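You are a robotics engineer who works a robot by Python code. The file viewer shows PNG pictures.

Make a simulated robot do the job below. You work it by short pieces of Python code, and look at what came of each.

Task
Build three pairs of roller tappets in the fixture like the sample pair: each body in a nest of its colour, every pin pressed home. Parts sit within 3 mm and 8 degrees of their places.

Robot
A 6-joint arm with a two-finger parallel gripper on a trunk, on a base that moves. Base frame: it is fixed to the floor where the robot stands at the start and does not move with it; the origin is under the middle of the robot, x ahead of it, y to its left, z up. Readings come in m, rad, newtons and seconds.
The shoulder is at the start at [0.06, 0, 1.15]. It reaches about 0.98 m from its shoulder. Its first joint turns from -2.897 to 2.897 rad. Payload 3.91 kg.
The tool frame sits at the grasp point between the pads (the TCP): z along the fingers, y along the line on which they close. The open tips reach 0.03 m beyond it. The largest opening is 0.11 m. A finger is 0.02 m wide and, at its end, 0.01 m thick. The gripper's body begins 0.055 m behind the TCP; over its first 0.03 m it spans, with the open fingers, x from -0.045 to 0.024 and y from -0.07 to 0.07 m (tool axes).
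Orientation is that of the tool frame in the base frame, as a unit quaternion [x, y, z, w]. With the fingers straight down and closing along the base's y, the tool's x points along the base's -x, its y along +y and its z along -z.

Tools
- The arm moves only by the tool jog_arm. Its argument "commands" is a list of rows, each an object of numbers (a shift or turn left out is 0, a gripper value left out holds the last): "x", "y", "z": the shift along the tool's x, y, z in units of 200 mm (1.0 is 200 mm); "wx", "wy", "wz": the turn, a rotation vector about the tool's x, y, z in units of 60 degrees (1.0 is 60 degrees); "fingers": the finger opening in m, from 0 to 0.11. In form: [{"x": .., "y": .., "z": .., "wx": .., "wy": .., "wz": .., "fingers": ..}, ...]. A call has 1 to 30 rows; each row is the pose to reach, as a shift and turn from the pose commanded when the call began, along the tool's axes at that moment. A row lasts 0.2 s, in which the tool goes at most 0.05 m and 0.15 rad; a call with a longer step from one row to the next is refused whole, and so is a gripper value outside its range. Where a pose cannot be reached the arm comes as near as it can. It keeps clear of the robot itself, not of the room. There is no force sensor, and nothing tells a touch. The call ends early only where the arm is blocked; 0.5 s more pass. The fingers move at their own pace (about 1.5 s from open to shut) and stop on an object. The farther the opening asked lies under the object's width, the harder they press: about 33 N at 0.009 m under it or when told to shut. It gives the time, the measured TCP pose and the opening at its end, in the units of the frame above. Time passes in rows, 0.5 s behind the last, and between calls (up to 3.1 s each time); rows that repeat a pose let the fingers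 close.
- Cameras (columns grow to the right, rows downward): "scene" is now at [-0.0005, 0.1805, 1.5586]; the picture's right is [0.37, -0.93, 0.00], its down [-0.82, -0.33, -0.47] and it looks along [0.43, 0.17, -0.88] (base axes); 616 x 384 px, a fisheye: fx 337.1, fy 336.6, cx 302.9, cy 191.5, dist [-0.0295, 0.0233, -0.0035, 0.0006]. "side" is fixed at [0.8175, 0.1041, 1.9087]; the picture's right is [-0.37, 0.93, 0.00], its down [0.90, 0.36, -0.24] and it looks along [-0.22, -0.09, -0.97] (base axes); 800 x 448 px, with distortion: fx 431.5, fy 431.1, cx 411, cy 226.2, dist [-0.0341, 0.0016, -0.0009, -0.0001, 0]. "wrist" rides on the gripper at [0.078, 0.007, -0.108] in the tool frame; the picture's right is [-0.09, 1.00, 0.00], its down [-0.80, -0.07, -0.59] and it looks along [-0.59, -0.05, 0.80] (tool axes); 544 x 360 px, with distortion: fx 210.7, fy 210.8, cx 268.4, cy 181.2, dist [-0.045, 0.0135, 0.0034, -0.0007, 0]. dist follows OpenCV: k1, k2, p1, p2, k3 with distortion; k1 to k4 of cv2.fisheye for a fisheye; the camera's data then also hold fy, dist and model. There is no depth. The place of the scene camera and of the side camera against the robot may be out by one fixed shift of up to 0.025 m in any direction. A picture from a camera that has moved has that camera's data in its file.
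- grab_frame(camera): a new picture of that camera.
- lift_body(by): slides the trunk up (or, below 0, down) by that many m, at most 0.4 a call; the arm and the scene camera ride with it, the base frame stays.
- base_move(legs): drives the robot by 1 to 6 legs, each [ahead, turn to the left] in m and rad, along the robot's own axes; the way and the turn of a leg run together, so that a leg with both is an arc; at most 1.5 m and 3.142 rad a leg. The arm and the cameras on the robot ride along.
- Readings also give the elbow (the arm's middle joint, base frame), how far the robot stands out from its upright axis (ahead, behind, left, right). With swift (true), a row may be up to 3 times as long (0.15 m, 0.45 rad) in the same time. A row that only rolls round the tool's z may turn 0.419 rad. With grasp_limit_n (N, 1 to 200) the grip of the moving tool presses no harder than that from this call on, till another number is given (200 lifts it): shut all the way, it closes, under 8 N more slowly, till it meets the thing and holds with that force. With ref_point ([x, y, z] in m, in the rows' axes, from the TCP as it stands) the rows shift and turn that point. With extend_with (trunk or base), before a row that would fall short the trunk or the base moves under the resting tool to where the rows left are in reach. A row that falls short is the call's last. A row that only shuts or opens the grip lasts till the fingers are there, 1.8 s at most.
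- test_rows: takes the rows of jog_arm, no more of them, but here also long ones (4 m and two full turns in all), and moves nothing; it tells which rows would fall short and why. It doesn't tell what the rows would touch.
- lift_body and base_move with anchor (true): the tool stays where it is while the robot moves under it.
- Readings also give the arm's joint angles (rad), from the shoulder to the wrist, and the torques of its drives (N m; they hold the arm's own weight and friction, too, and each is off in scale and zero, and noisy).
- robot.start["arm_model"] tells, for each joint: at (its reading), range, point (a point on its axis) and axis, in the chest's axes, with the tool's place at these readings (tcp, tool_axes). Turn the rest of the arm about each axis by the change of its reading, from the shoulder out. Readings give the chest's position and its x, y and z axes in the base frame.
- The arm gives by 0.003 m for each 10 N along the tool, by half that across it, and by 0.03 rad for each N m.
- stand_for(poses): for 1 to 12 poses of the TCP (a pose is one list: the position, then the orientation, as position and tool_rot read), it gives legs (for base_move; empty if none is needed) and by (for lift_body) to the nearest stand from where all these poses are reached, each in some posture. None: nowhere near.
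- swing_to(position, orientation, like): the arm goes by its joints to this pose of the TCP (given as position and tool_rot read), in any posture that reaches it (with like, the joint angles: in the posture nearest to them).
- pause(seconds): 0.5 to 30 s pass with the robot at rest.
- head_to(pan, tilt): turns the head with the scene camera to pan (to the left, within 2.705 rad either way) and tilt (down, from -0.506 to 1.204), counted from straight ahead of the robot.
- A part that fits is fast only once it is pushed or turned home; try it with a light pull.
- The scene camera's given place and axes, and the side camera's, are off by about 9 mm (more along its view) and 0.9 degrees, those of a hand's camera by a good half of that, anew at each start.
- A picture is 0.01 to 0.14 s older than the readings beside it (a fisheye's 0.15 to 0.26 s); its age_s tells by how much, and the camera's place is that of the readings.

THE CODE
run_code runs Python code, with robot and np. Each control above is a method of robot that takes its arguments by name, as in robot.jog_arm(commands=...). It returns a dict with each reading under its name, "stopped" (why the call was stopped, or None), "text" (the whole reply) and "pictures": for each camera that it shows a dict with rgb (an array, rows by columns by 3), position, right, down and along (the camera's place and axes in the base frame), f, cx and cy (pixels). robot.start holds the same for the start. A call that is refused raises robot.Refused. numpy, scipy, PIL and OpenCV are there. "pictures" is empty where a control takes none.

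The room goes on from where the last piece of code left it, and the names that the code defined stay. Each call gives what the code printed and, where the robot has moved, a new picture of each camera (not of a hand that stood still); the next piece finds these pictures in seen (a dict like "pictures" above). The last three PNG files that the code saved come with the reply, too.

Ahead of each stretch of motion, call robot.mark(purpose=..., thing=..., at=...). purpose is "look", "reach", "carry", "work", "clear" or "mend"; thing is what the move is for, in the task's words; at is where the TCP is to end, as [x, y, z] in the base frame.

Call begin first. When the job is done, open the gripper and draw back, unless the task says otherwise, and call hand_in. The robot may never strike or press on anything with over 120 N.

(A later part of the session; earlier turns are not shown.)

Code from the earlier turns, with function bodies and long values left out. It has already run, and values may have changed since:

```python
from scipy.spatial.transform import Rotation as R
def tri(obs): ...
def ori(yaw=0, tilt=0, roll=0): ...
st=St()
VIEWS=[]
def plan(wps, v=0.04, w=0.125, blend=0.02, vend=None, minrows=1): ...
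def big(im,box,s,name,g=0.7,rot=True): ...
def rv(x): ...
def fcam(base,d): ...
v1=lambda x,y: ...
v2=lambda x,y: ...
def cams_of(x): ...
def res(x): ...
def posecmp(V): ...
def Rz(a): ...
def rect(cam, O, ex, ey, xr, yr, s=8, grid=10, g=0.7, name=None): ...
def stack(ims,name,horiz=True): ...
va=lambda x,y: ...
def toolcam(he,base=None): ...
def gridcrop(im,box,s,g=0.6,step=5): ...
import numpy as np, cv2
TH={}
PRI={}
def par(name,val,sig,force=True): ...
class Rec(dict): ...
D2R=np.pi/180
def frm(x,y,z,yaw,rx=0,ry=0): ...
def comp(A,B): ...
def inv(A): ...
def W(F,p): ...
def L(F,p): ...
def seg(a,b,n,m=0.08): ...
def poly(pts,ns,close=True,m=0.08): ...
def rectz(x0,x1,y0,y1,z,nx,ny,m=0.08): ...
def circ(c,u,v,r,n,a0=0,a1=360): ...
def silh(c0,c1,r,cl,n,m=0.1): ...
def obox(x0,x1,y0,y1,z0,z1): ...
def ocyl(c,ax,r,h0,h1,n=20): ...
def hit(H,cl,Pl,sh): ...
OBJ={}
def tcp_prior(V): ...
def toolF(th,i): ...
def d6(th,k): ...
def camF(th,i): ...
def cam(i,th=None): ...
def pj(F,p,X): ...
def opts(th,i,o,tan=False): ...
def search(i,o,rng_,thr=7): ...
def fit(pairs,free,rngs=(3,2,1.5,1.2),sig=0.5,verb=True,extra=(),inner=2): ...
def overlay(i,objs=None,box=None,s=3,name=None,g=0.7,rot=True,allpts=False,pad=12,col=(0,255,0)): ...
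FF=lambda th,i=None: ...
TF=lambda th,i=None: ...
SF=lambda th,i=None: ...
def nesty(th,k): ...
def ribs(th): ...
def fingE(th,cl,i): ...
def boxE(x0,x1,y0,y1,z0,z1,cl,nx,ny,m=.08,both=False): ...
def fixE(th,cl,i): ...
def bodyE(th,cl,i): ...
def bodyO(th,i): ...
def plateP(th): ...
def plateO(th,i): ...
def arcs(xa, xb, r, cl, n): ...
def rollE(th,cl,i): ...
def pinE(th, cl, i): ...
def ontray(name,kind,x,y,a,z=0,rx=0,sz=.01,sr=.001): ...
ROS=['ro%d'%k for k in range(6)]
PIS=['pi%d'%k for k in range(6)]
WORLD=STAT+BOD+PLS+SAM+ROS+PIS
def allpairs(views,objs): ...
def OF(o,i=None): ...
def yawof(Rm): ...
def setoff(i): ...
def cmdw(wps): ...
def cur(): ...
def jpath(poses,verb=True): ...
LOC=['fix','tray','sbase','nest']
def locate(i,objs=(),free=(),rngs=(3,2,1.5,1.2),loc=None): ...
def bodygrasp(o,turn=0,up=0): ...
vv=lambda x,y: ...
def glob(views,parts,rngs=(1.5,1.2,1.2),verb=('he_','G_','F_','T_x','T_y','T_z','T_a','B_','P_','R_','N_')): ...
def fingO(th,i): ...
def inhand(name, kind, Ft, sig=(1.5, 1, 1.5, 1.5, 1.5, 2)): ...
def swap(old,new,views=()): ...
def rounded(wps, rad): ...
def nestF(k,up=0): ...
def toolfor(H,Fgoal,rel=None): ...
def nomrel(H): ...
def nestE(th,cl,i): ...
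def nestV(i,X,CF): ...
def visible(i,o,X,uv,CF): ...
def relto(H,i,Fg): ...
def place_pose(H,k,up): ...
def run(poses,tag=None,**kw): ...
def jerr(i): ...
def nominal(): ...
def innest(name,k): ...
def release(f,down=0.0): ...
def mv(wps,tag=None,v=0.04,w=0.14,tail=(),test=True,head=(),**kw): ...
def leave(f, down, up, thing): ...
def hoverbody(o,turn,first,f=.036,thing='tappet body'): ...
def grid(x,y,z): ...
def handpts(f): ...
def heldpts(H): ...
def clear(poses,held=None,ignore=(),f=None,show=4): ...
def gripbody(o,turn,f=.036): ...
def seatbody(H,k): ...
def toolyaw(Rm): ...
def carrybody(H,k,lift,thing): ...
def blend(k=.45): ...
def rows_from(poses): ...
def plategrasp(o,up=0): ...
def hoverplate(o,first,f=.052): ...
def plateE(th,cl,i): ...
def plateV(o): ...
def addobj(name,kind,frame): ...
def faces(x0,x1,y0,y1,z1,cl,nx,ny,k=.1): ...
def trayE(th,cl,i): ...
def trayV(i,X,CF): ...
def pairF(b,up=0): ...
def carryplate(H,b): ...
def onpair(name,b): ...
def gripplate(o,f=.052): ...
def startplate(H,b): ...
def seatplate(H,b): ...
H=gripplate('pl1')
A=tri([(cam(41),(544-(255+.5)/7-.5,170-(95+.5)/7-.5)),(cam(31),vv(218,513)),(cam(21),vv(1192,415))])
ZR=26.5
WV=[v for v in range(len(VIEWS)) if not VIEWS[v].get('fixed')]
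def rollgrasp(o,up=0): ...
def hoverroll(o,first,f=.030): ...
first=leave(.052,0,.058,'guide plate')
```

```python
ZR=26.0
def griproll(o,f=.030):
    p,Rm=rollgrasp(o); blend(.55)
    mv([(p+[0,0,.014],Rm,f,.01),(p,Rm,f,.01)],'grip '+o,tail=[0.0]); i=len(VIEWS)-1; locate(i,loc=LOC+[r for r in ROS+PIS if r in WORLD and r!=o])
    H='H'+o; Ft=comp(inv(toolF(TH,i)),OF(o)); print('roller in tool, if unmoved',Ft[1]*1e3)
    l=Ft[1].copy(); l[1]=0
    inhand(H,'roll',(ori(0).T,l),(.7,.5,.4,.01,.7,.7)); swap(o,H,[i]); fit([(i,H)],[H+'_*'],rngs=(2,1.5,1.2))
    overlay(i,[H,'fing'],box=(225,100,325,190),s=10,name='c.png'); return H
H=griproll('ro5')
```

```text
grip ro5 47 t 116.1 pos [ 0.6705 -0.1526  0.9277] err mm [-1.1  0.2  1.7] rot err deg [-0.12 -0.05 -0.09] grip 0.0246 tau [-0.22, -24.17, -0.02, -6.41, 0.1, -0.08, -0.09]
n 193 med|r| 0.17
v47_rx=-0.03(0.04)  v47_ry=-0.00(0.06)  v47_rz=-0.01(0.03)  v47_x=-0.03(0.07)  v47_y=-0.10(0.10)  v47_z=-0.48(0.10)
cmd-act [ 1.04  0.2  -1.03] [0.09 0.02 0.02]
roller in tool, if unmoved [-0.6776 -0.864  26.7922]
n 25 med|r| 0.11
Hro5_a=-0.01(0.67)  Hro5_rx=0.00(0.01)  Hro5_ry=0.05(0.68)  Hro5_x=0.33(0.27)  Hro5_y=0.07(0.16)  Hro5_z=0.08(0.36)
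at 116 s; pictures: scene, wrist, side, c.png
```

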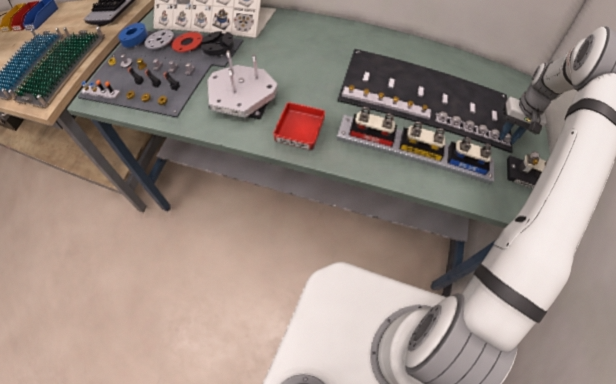

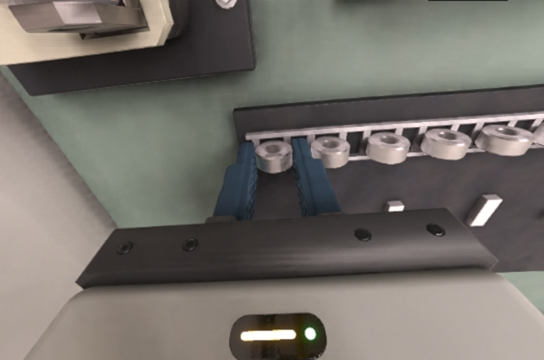

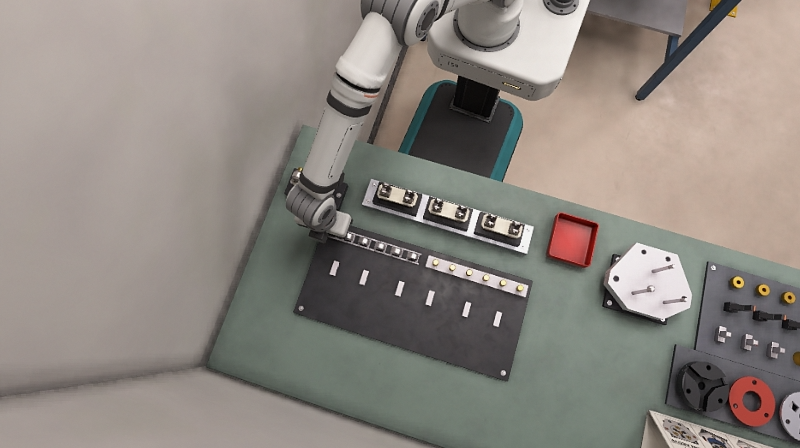

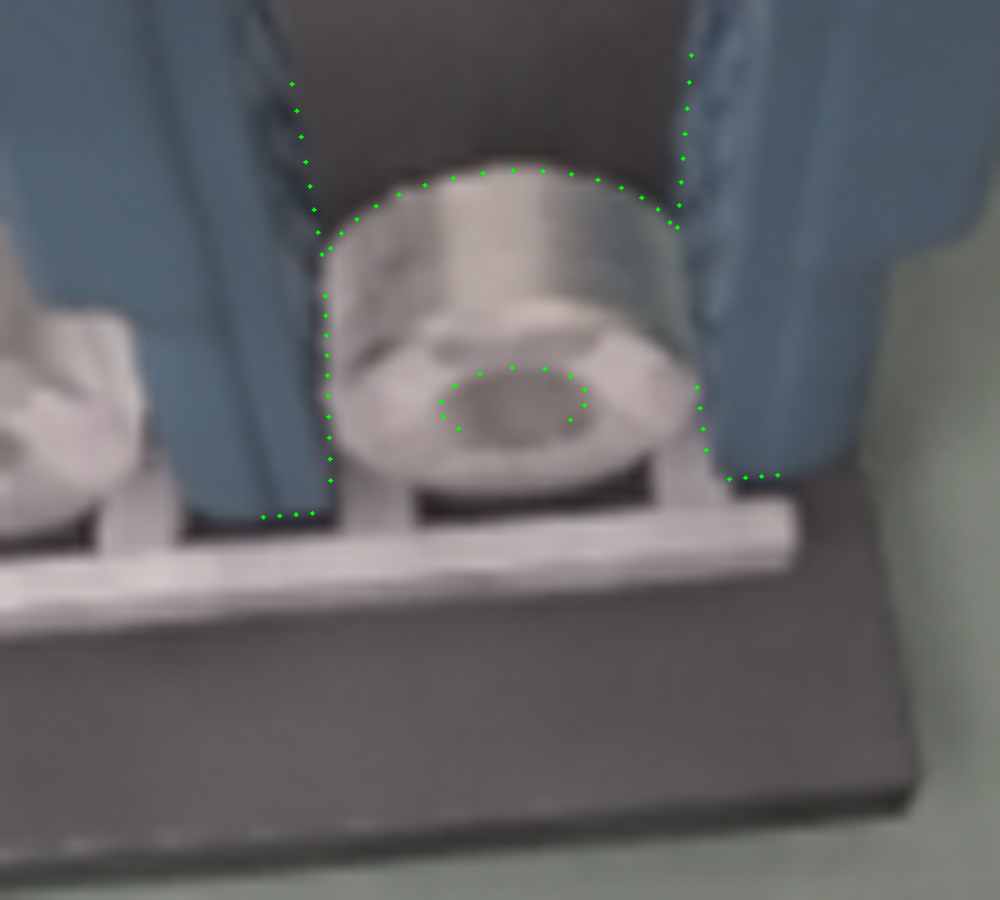

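```python
EPOCH={'n0':46,'n1':46,'n2':36,'n3':36,'n4':41,'n5':41}
def since(o): return [v for v in range(EPOCH.get(o,0),len(VIEWS)) if not VIEWS[v].get('fixed')]
def refit(o,rngs=(2,1.5,1.2),verb=True): return fit(allpairs(since(o),[o]),[o+'_*'],rngs=rngs,verb=verb)
def forkF(k,up=0,x=0):
    F=OF('n%d'%k); return Rz(yawof(F[0])*D2R),W(F,[x,0,TH['B_zp']])+[0,0,up/1e3]
RUP=TH['B_zt']-TH['B_zp']+13
def carryroll(H,k):
    Rc,pc=cur(); nominal(); ph,Rh=toolfor(H,forkF(k,RUP+5),nomrel(H)); Rh=ori(TH['F_a']); zc=ph[2]+.018
    wp=rounded([(pc+[0,0,.05],Rc,0),(np.r_[ph[0]+.04,ph[1]-.3*min(.1,ph[1]-pc[1]),zc],Rh,0),(np.r_[ph[:2],zc-.004],Rh,0),(ph,Rh,0,.015)],[.025,.03,.012])
    c=clear(plan(cmdw(wp),.04,.14)[1:],H,f=.025)
    if min(v[0] for v in c.values())<3: raise RuntimeError('too near')
    robot.mark(purpose='carry',thing='roller',at=toolfor(H,forkF(k))[0].tolist())
    mv(wp,'hover fork%d'%k); i=len(VIEWS)-1; locate(i); fit([(i-1,H),(i,H)],[H+'_*'],rngs=(2,1.5,1.2))
    n='n%d'%k; refit(n); print(relto(H,i,forkF(k,RUP)))
    overlay(i,name='a.png'); overlay(i,[H,'fing',n],box=(225,90,325,185),s=10,name='b.png')
carryroll(H,0)
```

```text
clear 7 [(('held', 'n0'), (5.0, 6)), (('hand', 'ro4'), (10.1, 0)), (('held', 'tray'), (12.2, 0)), (('hand', 'n0'), (16.0, 6))]
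hover fork0 48 t 118.2 pos [ 0.5435 -0.0692  1.0144] err mm [-0.  -1.8 -0.3] rot err deg [ 0.01 -0.11  0.03] grip 0.0245 tau [0.51, -16.93, 0.35, -6.32, 0.09, -0.26, -0.14]
n 252 med|r| 0.15
v48_rx=0.06(0.03)  v48_ry=-0.01(0.05)  v48_rz=-0.03(0.02)  v48_x=0.39(0.12)  v48_y=0.37(0.12)  v48_z=-0.11(0.13)
cmd-act [-0.25  2.45 -0.01] [-0.11  0.08 -0.06]
n 68 med|r| 0.24
Hro5_a=-0.09(0.58)  Hro5_rx=0.00(0.01)  Hro5_ry=0.81(0.49)  Hro5_x=0.13(0.21)  Hro5_y=0.02(0.12)  Hro5_z=0.14(0.35)
n 54 med|r| 0.30
n0_a=0.98(0.64)  n0_rx=-0.13(0.37)  n0_ry=0.12(0.35)  n0_x=0.18(0.44)  n0_y=0.28(0.38)  n0_z=0.59(0.39)
(array([ 0.64, -2.46,  4.96]), array([ 0.11,  0.72, -1.01]))
at 118 s; pictures: scene, wrist, side, a.png, b.png
```

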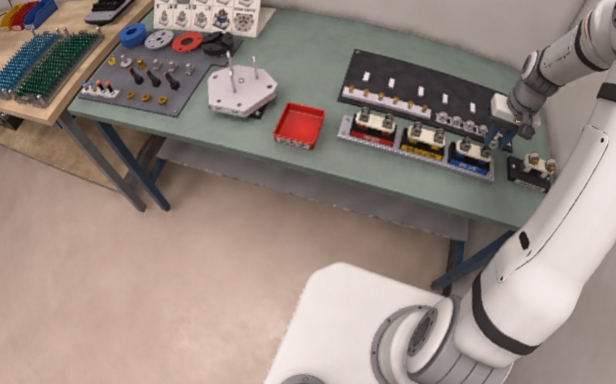

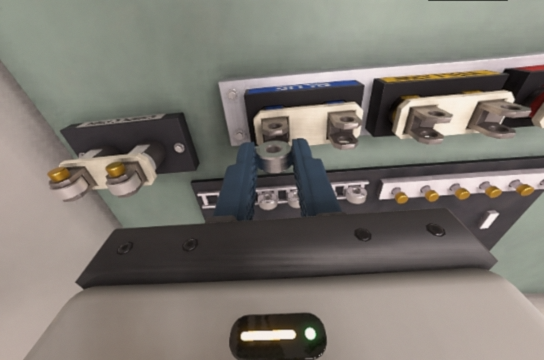

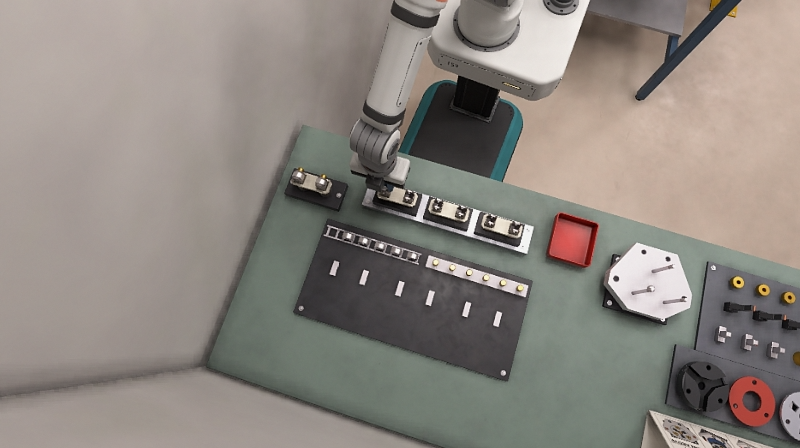

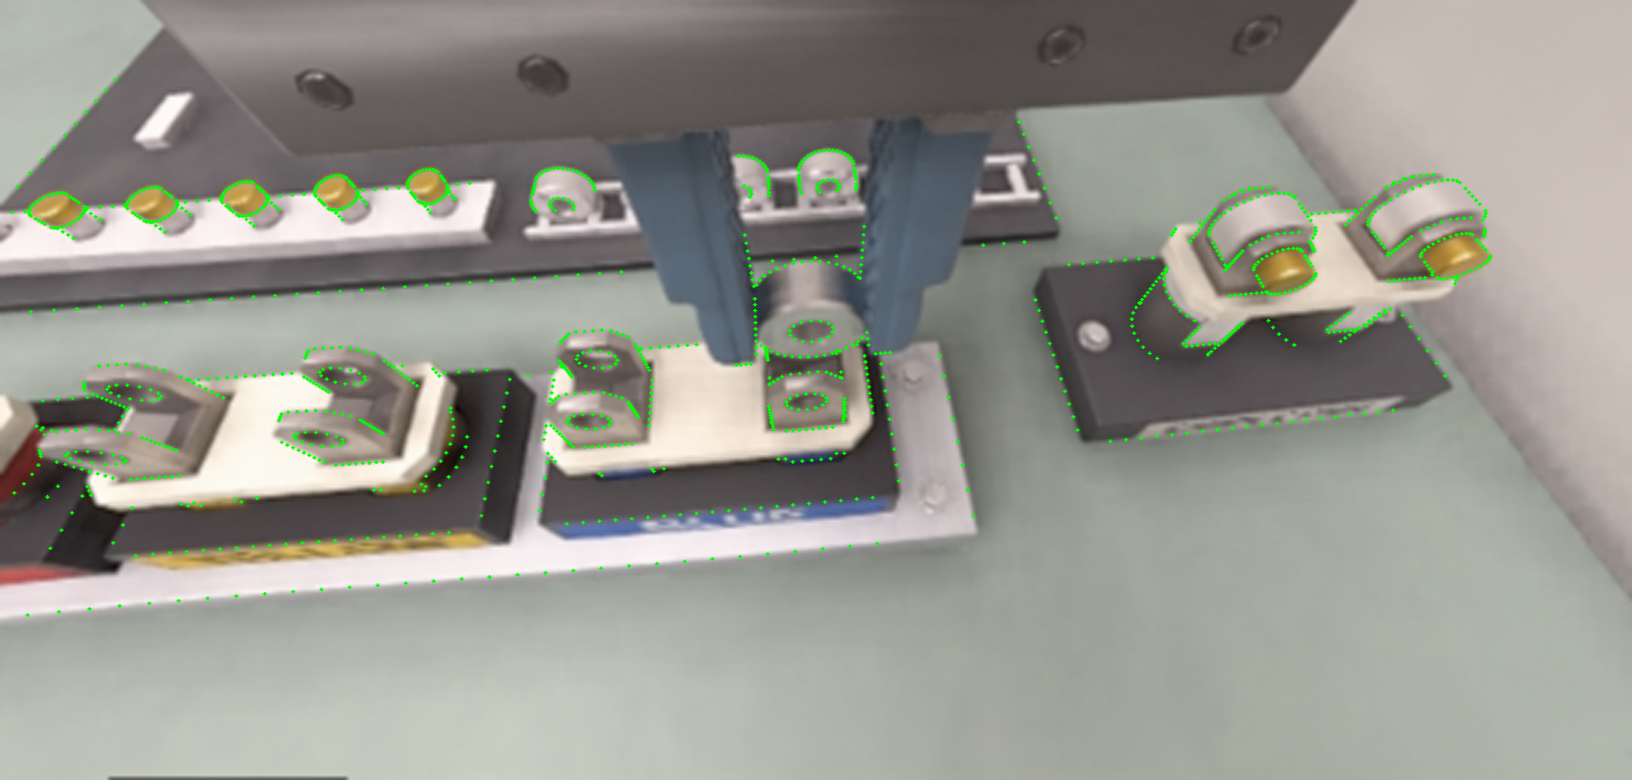

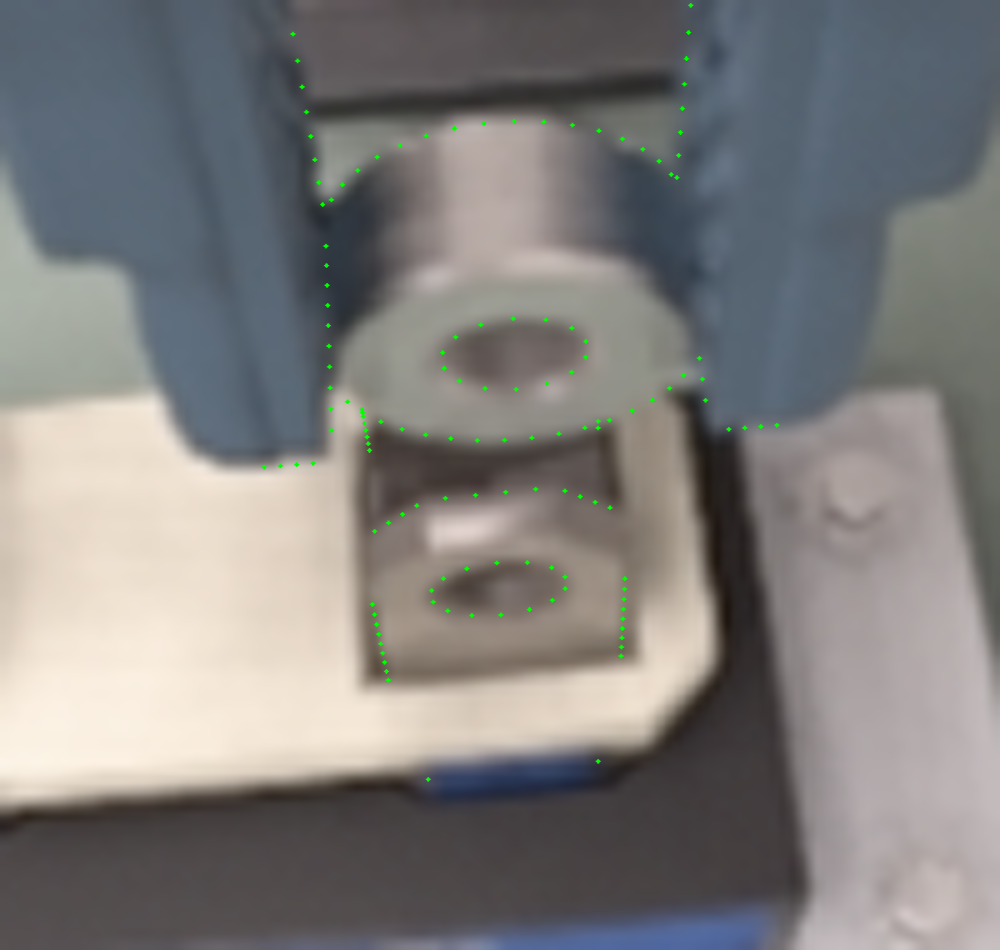

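```python
def rollpose(H,k,up):
    F=forkF(k,up); Rt=ori(TH['F_a']+.5*TH['n%d_a'%k]); rel=OBJ[H]['rel'](TH)
    return F[1]-Rt@rel[1],Rt
def startroll(H,k):
    blend(.5); a1=rollpose(H,k,RUP+2); a2=rollpose(H,k,RUP-5)
    mv([(a1[0],a1[1],0,.003),(a2[0],a2[1],0,.004)],'start fork%d'%k); i=len(VIEWS)-1; locate(i)
    old=np.array([TH[H+'_'+a] for a in('x','y','z','ry','a')]); keep={k_:TH[k_] for k_ in TH if k_.startswith(H+'_')}
    fit([(i,H)],[H+'_*'],rngs=(2.5,1.5,1.2),verb=False); ch=np.array([TH[H+'_'+a] for a in('x','y','z','ry','a')])-old; TH.update(keep)
    r=relto(H,i,forkF(k,RUP)); print('change',np.round(ch,2),r)
    overlay(i,[H,'fing','n%d'%k],box=(225,90,325,185),s=9,name='b.png')
    return r[0][2]<-3 and np.abs(ch[:3]).max()<.8 and np.abs(ch[3:]).max()<2 and abs(r[0][0])<1.3
def seatroll(H,k):
    blend(.7); a=rollpose(H,k,-.2)
    mv([(a[0],a[1],0,.007)],'seat fork%d'%k); i=len(VIEWS)-1; locate(i); r=relto(H,i,forkF(k,0)); print(r)
    overlay(i,[H,'fing','n%d'%k],box=(225,100,325,195),s=9,name='c.png'); return r[0][2]
if startroll(H,0): seatroll(H,0)
```

```text
start fork0 49 t 119.7 pos [ 0.5426 -0.0662  1.0055] err mm [-0.7 -0.1  0.7] rot err deg [ 0.18 -0.15  0.02] grip 0.0245 tau [0.51, -16.91, -0.16, -5.86, -0.05, -0.12, -0.07]
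n 252 med|r| 0.15
v49_rx=-0.00(0.03)  v49_ry=-0.02(0.05)  v49_rz=0.03(0.02)  v49_x=0.19(0.11)  v49_y=-0.49(0.12)  v49_z=0.09(0.13)
cmd-act [ 0.66  0.79 -0.67] [-0.15  0.13 -0.09]
change [ 0.16 -0.01 -0.17 -0.7   0.07] (array([-0.12,  0.65, -4.28]), array([ 0.09,  0.71, -0.51]))
seat fork0 50 t 120.9 pos [ 0.5429 -0.0661  0.9886] err mm [-0.8  0.7  1.3] rot err deg [ 0.22 -0.09  0.06] grip 0.0245 tau [0.49, -17.93, 0.03, -6.23, 0.0, -0.08, -0.06]
n 216 med|r| 0.16
v50_rx=0.02(0.03)  v50_ry=-0.01(0.05)  v50_rz=0.05(0.02)  v50_x=0.18(0.10)  v50_y=-0.01(0.11)  v50_z=-0.12(0.13)
cmd-act [ 0.86  0.14 -0.79] [-0.2   0.13 -0.11]
(array([0.01, 0.55, 0.15]), array([ 0.1 ,  0.76, -0.53]))
at 121 s; pictures: scene, wrist, side, b.png, c.png
```

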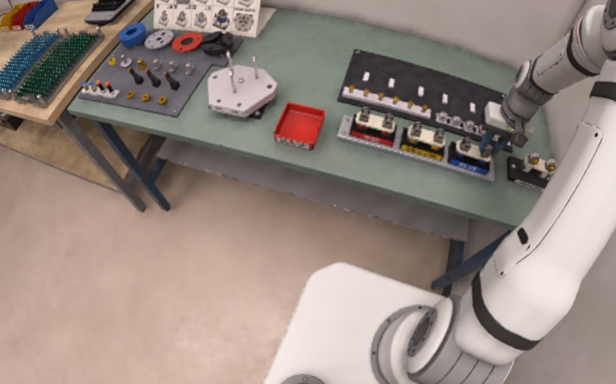

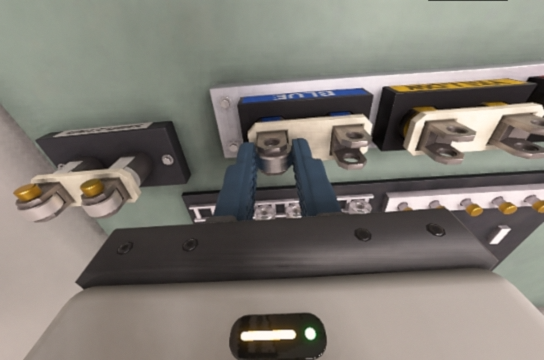

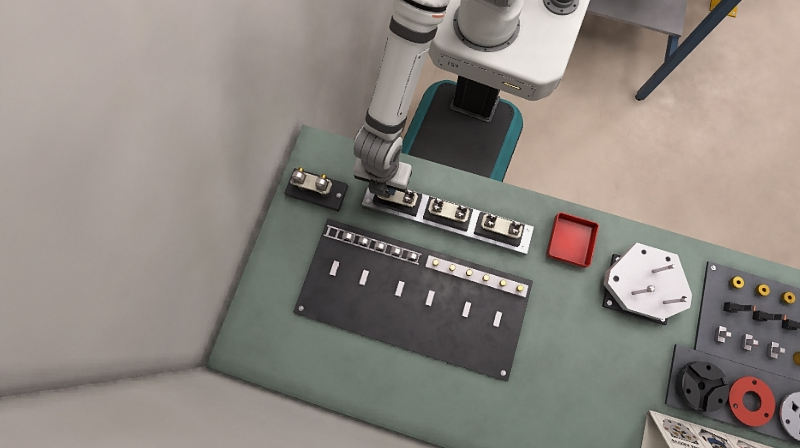

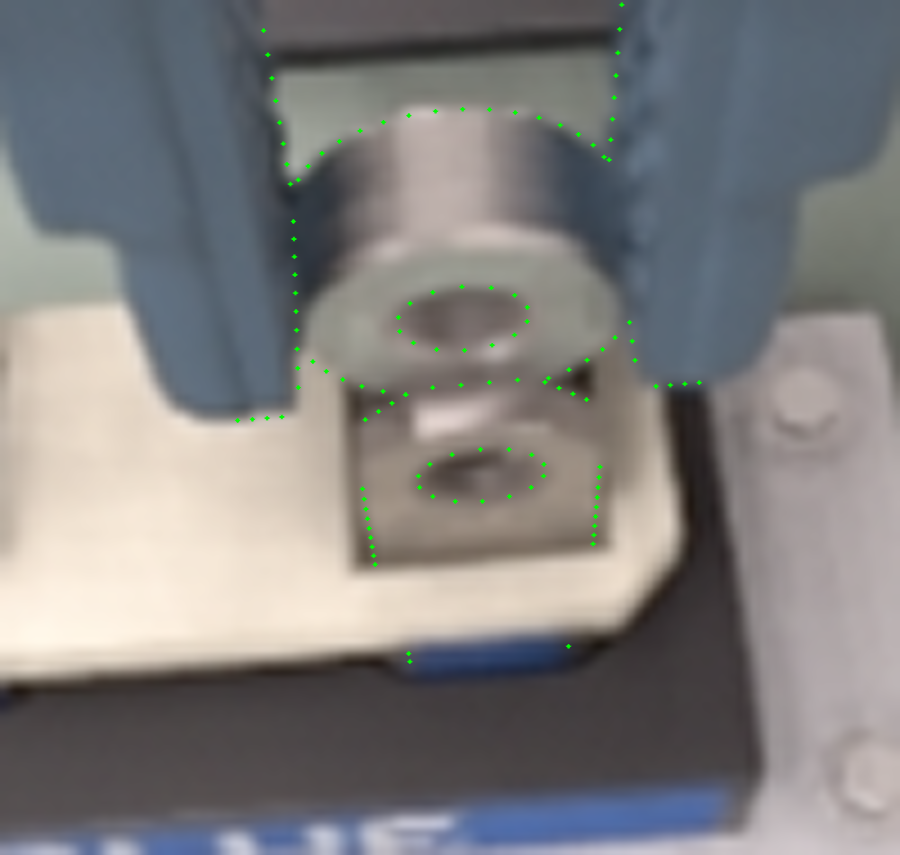

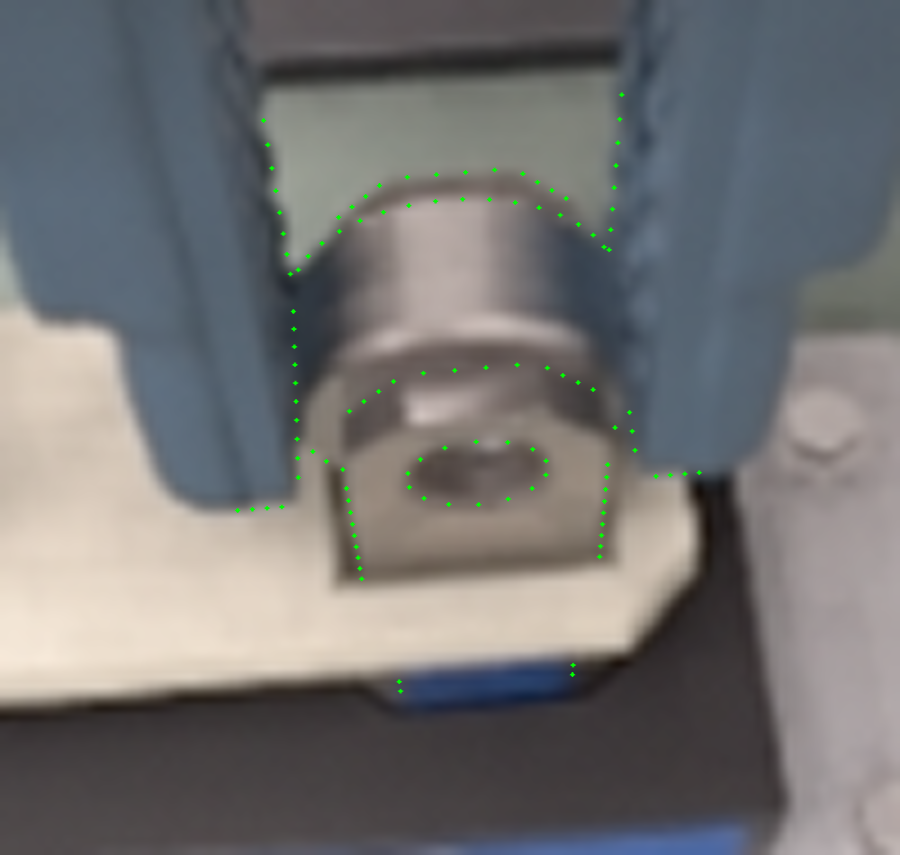

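```python
def infork(name,k):
    for a,s_ in zip(('x','y','z','a'),(.7,.5,.7,1.5)): par(name+'_'+a,0,s_)
    addobj(name,'roll',lambda th,i=None:comp(OBJ['n%d'%k]['frame'](th,i),frm(th[name+'_x'],th[name+'_y'],th['B_zp']+th[name+'_z'],th[name+'_a'])))
    EPOCH[name]=len(VIEWS)
def hoverroll(o,first,f=.030):
    p,Rm=rollgrasp(o,24); nominal(); c=first[0]; d=p-c; d[2]=0; u=d/np.linalg.norm(d); Rc=first[1]
    wp=rounded([first,(np.r_[c[0]+.04,c[1]+.3*max(-.1,p[1]-c[1]),c[2]],Rm,f),(p+[0,0,.022],Rm,f),(p,Rm,f,.02)],[.010,.02,.015])
    c=clear(plan(cmdw(wp),.04,.14)[1:])
    if min(v[0] for v in c.values())<1.5: raise RuntimeError('too near')
    robot.mark(purpose='reach',thing='roller',at=rollgrasp(o)[0].tolist())
    mv(wp,'hover '+o); i=len(VIEWS)-1; locate(i,loc=LOC+[r for r in ROS+PIS if r in WORLD and r!=o])
    old=np.array([TH[o+k] for k in('_x','_y','_a')])
    for k,v in zip(('_x','_y','_a'),old): PRI[o+k]=(v,1)
    s_=fit([(i,o)],[o+'_x',o+'_y',o+'_a'],rngs=(3,2,1.5,1.2)); ch=np.array([TH[o+k] for k in('_x','_y','_a')])-old; print('moved by',np.round(ch,1))
    overlay(i,[r for r in ROS if r in WORLD]+['fing'],box=(195,85,355,190),s=6,name='a.png')
    return np.abs(ch[:2]).max()<1 and len(search(i,o,1.2)[0])>30
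infork('w0',0); swap(H,'w0')
first=leave(.030,0,.036,'roller')
if hoverroll('ro4',first):
    H=griproll('ro4')
    if .023<st.last['grip_width']<.027: carryroll(H,1)
```

```text
None None t 121.7 pos [ 0.542  -0.0675  0.9876] err mm [-1.7 -0.7  0.3] rot err deg [ 0.22 -0.09  0.06] grip 0.0297 tau [0.15, -17.82, 0.13, -5.66, 0.05, -0.19, -0.11]
clear 6 [(('hand', 'w0'), (6.3, 0)), (('hand', 'n0'), (9.5, 0)), (('hand', 'ro3'), (11.7, 5)), (('hand', 'ro4'), (12.6, 5))]
hover ro4 51 t 123.6 pos [ 0.6692 -0.1113  0.9534] err mm [0.4 2.6 2.9] rot err deg [ 0.23 -0.1  -0.06] grip 0.0297 tau [1.0, -23.88, 0.13, -6.48, 0.0, -0.26, -0.17]
n 248 med|r| 0.15
v51_rx=-0.03(0.04)  v51_ry=0.00(0.05)  v51_rz=0.02(0.02)  v51_x=-0.28(0.08)  v51_y=-0.00(0.09)  v51_z=-0.16(0.14)
cmd-act [ 0.03 -2.09 -2.1 ] [-0.07  0.04 -0.04]
n 45 med|r| 0.18
ro4_a=-0.04(0.79)  ro4_x=0.02(0.11)  ro4_y=0.13(0.13)
moved by [0.1 0.1 0.1]
grip ro4 52 t 125.1 pos [ 0.6685 -0.1135  0.9259] err mm [0.1 1.6 0.6] rot err deg [ 0.27 -0.13 -0.04] grip 0.0246 tau [0.23, -23.99, 0.28, -6.81, 0.05, -0.15, -0.09]
n 212 med|r| 0.20
v52_rx=-0.07(0.04)  v52_ry=0.02(0.05)  v52_rz=-0.02(0.02)  v52_x=-0.28(0.07)  v52_y=-0.44(0.09)  v52_z=-0.04(0.13)
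cmd-act [ 0.86 -0.68 -0.37] [-0.08  0.08 -0.06]
roller in tool, if unmoved [-0.3504  0.2833 25.2582]
n 27 med|r| 0.10
Hro4_a=-0.04(0.67)  Hro4_rx=0.00(0.01)  Hro4_ry=-0.02(0.67)  Hro4_x=-0.05(0.27)  Hro4_y=0.05(0.16)  Hro4_z=-0.02(0.36)
clear 7 [(('held', 'n1'), (5.0, 6)), (('hand', 'ro3'), (11.2, 0)), (('held', 'tray'), (13.9, 0)), (('hand', 'n1'), (15.2, 6))]
hover fork1 53 t 127.2 pos [ 0.5377 -0.0132  1.015 ] err mm [-1.2 -1.4  1.4] rot err deg [ 0.23 -0.1  -0.09] grip 0.0245 tau [0.84, -16.45, -0.05, -6.31, 0.15, -0.2, -0.13]
n 283 med|r| 0.14
v53_rx=-0.03(0.03)  v53_ry=0.03(0.05)  v53_rz=0.04(0.02)  v53_x=-0.49(0.10)  v53_y=0.13(0.13)  v53_z=0.06(0.13)
cmd-act [ 1.61  1.47 -2.38] [-0.07  0.06 -0.01]
n 69 med|r| 0.22
Hro4_a=-0.11(0.60)  Hro4_rx=-0.00(0.01)  Hro4_ry=0.56(0.48)  Hro4_x=-0.15(0.21)  Hro4_y=0.02(0.12)  Hro4_z=-0.00(0.35)
n 306 med|r| 0.18
n1_a=0.25(0.22)  n1_rx=0.28(0.27)  n1_ry=0.13(0.25)  n1_x=-0.28(0.29)  n1_y=0.40(0.29)  n1_z=0.29(0.24)
(array([-1.02, -1.13,  7.92]), array([ 0.07,  0.49, -0.34]))
at 127 s; pictures: scene, wrist, side, c.png, a.png, b.png
```

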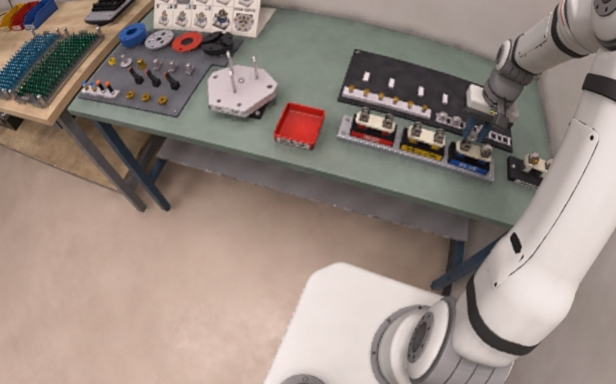

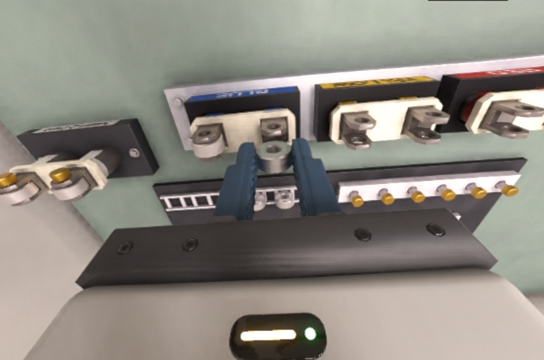

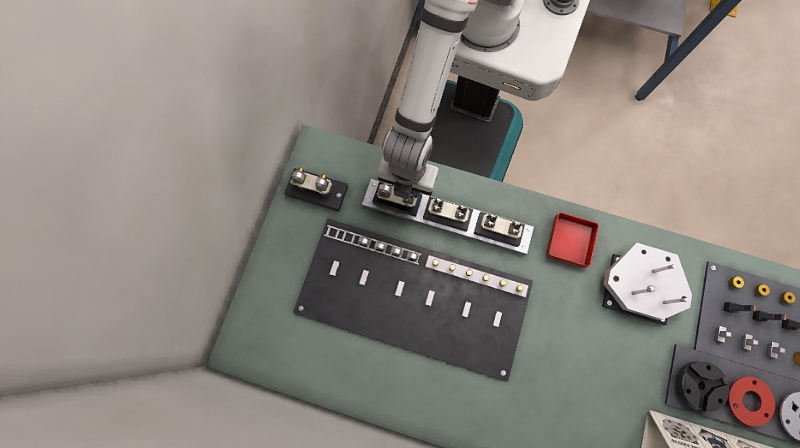

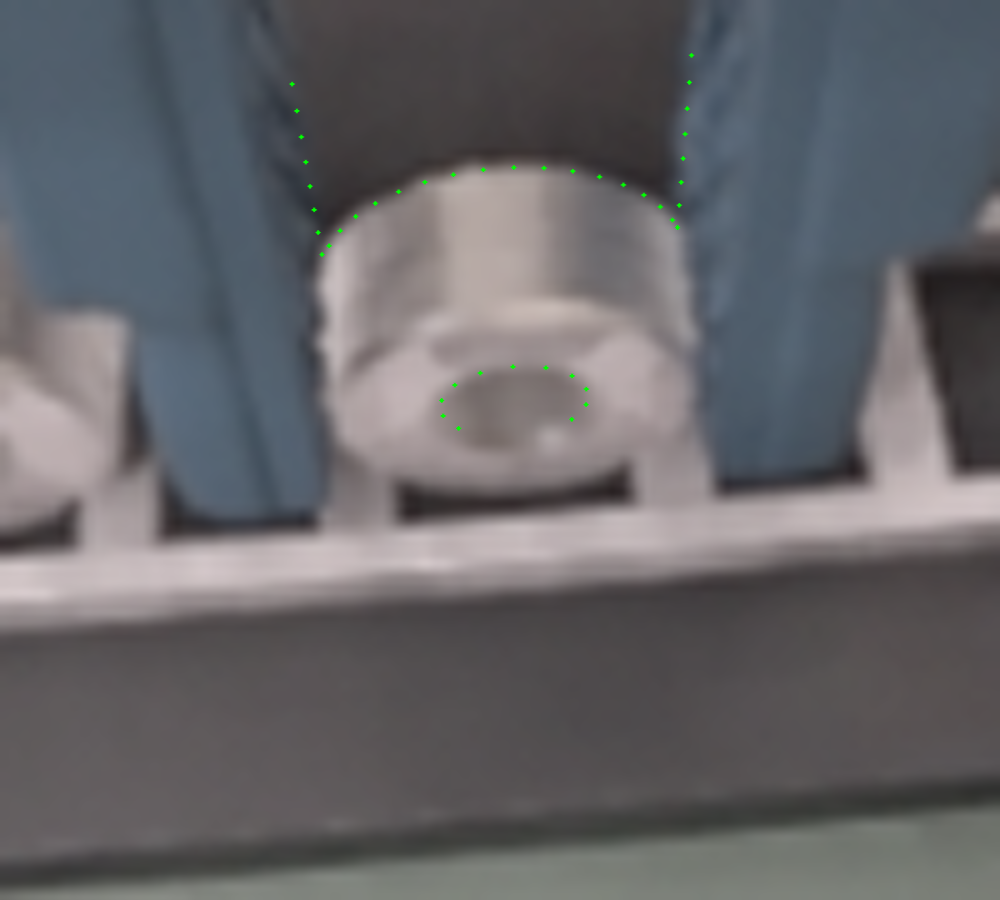

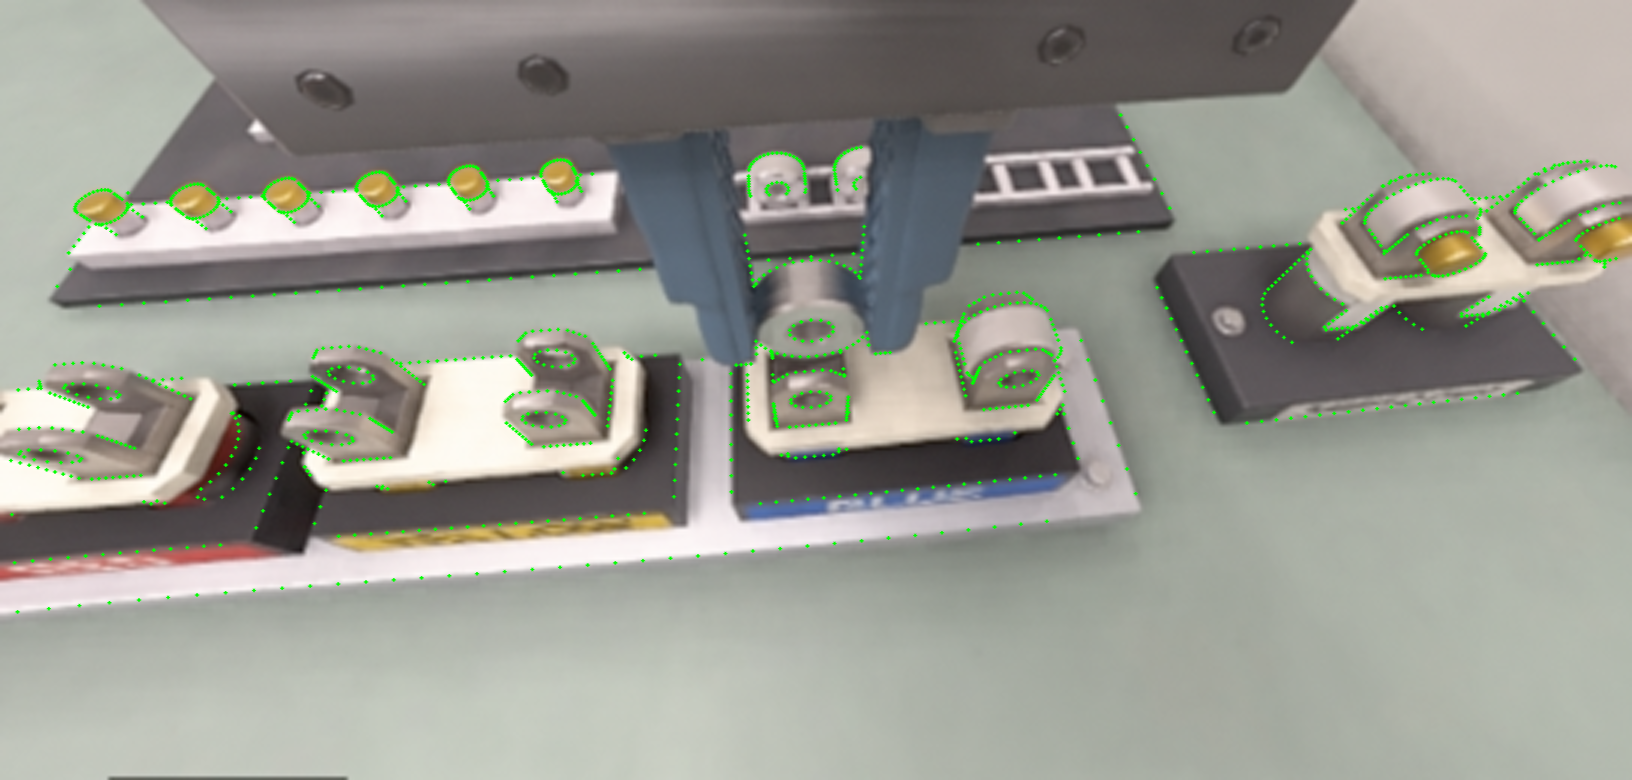

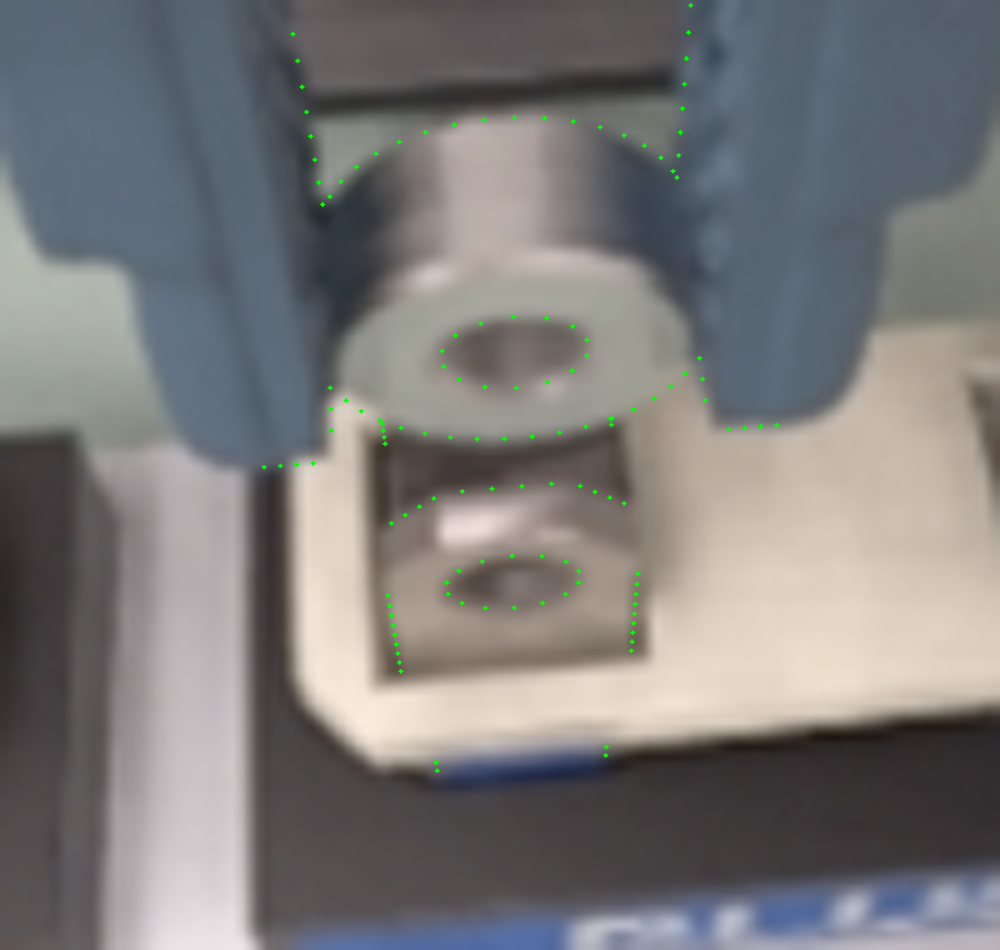

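```python
BIAS=np.array([.0010,.0003,-.0002])
def rollcycle(H,k,nxt):
    if not startroll(H,k): print('CHECK start'); return H
    z=seatroll(H,k)
    if abs(z)>1.5: print('CHECK seat'); return H
    if nxt is None: return H
    infork('w%d'%k,k); swap(H,'w%d'%k); first=leave(.030,0,.036,'roller')
    if not hoverroll(nxt,first): print('CHECK hover'); return None
    H=griproll(nxt)
    if .023<st.last['grip_width']<.027: carryroll(H,k+1)
    else: print('CHECK grip')
    return H
H=rollcycle(H,1,'ro3')
```

```text
start fork1 54 t 128.6 pos [ 0.5382 -0.0119  1.0027] err mm [-1.3 -0.8  0.9] rot err deg [ 0.27 -0.14 -0.21] grip 0.0245 tau [0.58, -17.37, 0.12, -6.58, 0.0, -0.2, -0.03]
n 278 med|r| 0.14
v54_rx=-0.01(0.02)  v54_ry=-0.00(0.05)  v54_rz=0.01(0.02)  v54_x=0.24(0.10)  v54_y=0.44(0.12)  v54_z=0.13(0.12)
cmd-act [ 1.08  0.98 -0.61] [-0.11  0.03  0.09]
change [ 0.06 -0.03 -0.15 -0.65  0.15] (array([ 0.22, -0.08, -5.68]), array([ 0.07,  0.56, -0.33]))
seat fork1 55 t 129.7 pos [ 0.5392 -0.0124  0.9847] err mm [-0.  -1.2 -0.8] rot err deg [ 0.31 -0.13 -0.28] grip 0.0245 tau [0.2, -17.7, -0.02, -5.44, -0.02, -0.2, -0.01]
n 236 med|r| 0.14
v55_rx=-0.03(0.03)  v55_ry=0.01(0.05)  v55_rz=0.03(0.02)  v55_x=-0.33(0.09)  v55_y=0.16(0.12)  v55_z=0.39(0.12)
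cmd-act [ 1.01  1.27 -0.58] [-0.17  0.07  0.16]
(array([ 0.03, -0.45, -0.11]), array([ 0.1 ,  0.51, -0.33]))
None None t 130.5 pos [ 0.5394 -0.0123  0.9846] err mm [ 0.2 -1.1 -0.9] rot err deg [ 0.31 -0.13 -0.28] grip 0.0296 tau [0.39, -17.61, -0.04, -5.22, 0.06, -0.2, -0.09]
clear 7 [(('hand', 'w1'), (6.1, 0)), (('hand', 'n1'), (9.4, 0)), (('hand', 'ro2'), (11.4, 6)), (('hand', 'ro3'), (12.6, 6))]
hover ro3 56 t 132.5 pos [ 0.6665 -0.0734  0.9499] err mm [ 1.1  0.5 -0.1] rot err deg [ 0.23 -0.1  -0.06] grip 0.0296 tau [0.49, -23.38, -0.17, -6.11, 0.02, -0.24, -0.08]
n 253 med|r| 0.13
v56_rx=-0.05(0.03)  v56_ry=0.02(0.05)  v56_rz=0.06(0.02)  v56_x=-0.22(0.07)  v56_y=-0.23(0.09)  v56_z=0.08(0.09)
cmd-act [-0.35  0.08  0.17] [-0.07  0.04 -0.05]
n 41 med|r| 0.23
ro3_a=0.14(0.80)  ro3_x=0.07(0.12)  ro3_y=0.14(0.13)
moved by [0.  0.  0.3]
grip ro3 57 t 134.1 pos [ 0.6646 -0.0739  0.9252] err mm [-0.1  0.1 -1. ] rot err deg [ 0.27 -0.13 -0.03] grip 0.0247 tau [0.42, -23.0, -0.22, -6.45, 0.08, -0.23, -0.03]
n 186 med|r| 0.12
v57_rx=-0.06(0.04)  v57_ry=0.00(0.06)  v57_rz=0.06(0.03)  v57_x=-0.07(0.06)  v57_y=-0.02(0.08)  v57_z=0.01(0.08)
cmd-act [-0.12  0.6   0.71] [-0.12  0.06 -0.08]
roller in tool, if unmoved [ 0.3595  0.4239 25.2919]
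n 25 med|r| 0.08
Hro3_a=-0.06(0.67)  Hro3_rx=-0.00(0.01)  Hro3_ry=-0.05(0.67)  Hro3_x=0.09(0.27)  Hro3_y=0.03(0.16)  Hro3_z=0.02(0.36)
clear 8 [(('held', 'n2'), (5.0, 7)), (('hand', 'ro2'), (10.1, 0)), (('held', 'tray'), (13.0, 0)), (('hand', 'n2'), (15.2, 7))]
hover fork2 58 t 136.4 pos [0.5331 0.0582 1.0126] err mm [-0.7  0.8 -0.4] rot err deg [ 0.23 -0.1  -0.09] grip 0.0246 tau [0.88, -16.73, 0.09, -6.28, 0.06, -0.09, -0.12]
n 272 med|r| 0.14
v58_rx=-0.05(0.03)  v58_ry=0.02(0.04)  v58_rz=0.03(0.02)  v58_x=-0.42(0.10)  v58_y=0.04(0.14)  v58_z=-0.10(0.11)
cmd-act [ 0.78 -0.58  0.55] [-0.09  0.01 -0.02]
n 70 med|r| 0.25
Hro3_a=-0.21(0.58)  Hro3_rx=-0.00(0.01)  Hro3_ry=0.37(0.46)  Hro3_x=0.04(0.21)  Hro3_y=0.02(0.12)  Hro3_z=-0.01(0.34)
n 611 med|r| 0.23
n2_a=0.50(0.16)  n2_rx=-0.00(0.21)  n2_ry=0.17(0.16)  n2_x=0.20(0.18)  n2_y=0.04(0.22)  n2_z=0.43(0.13)
(array([-0.02,  1.22,  4.17]), array([ 0.09,  0.35, -0.7 ]))
at 136 s; pictures: scene, wrist, side, c.png, a.png, b.png
```

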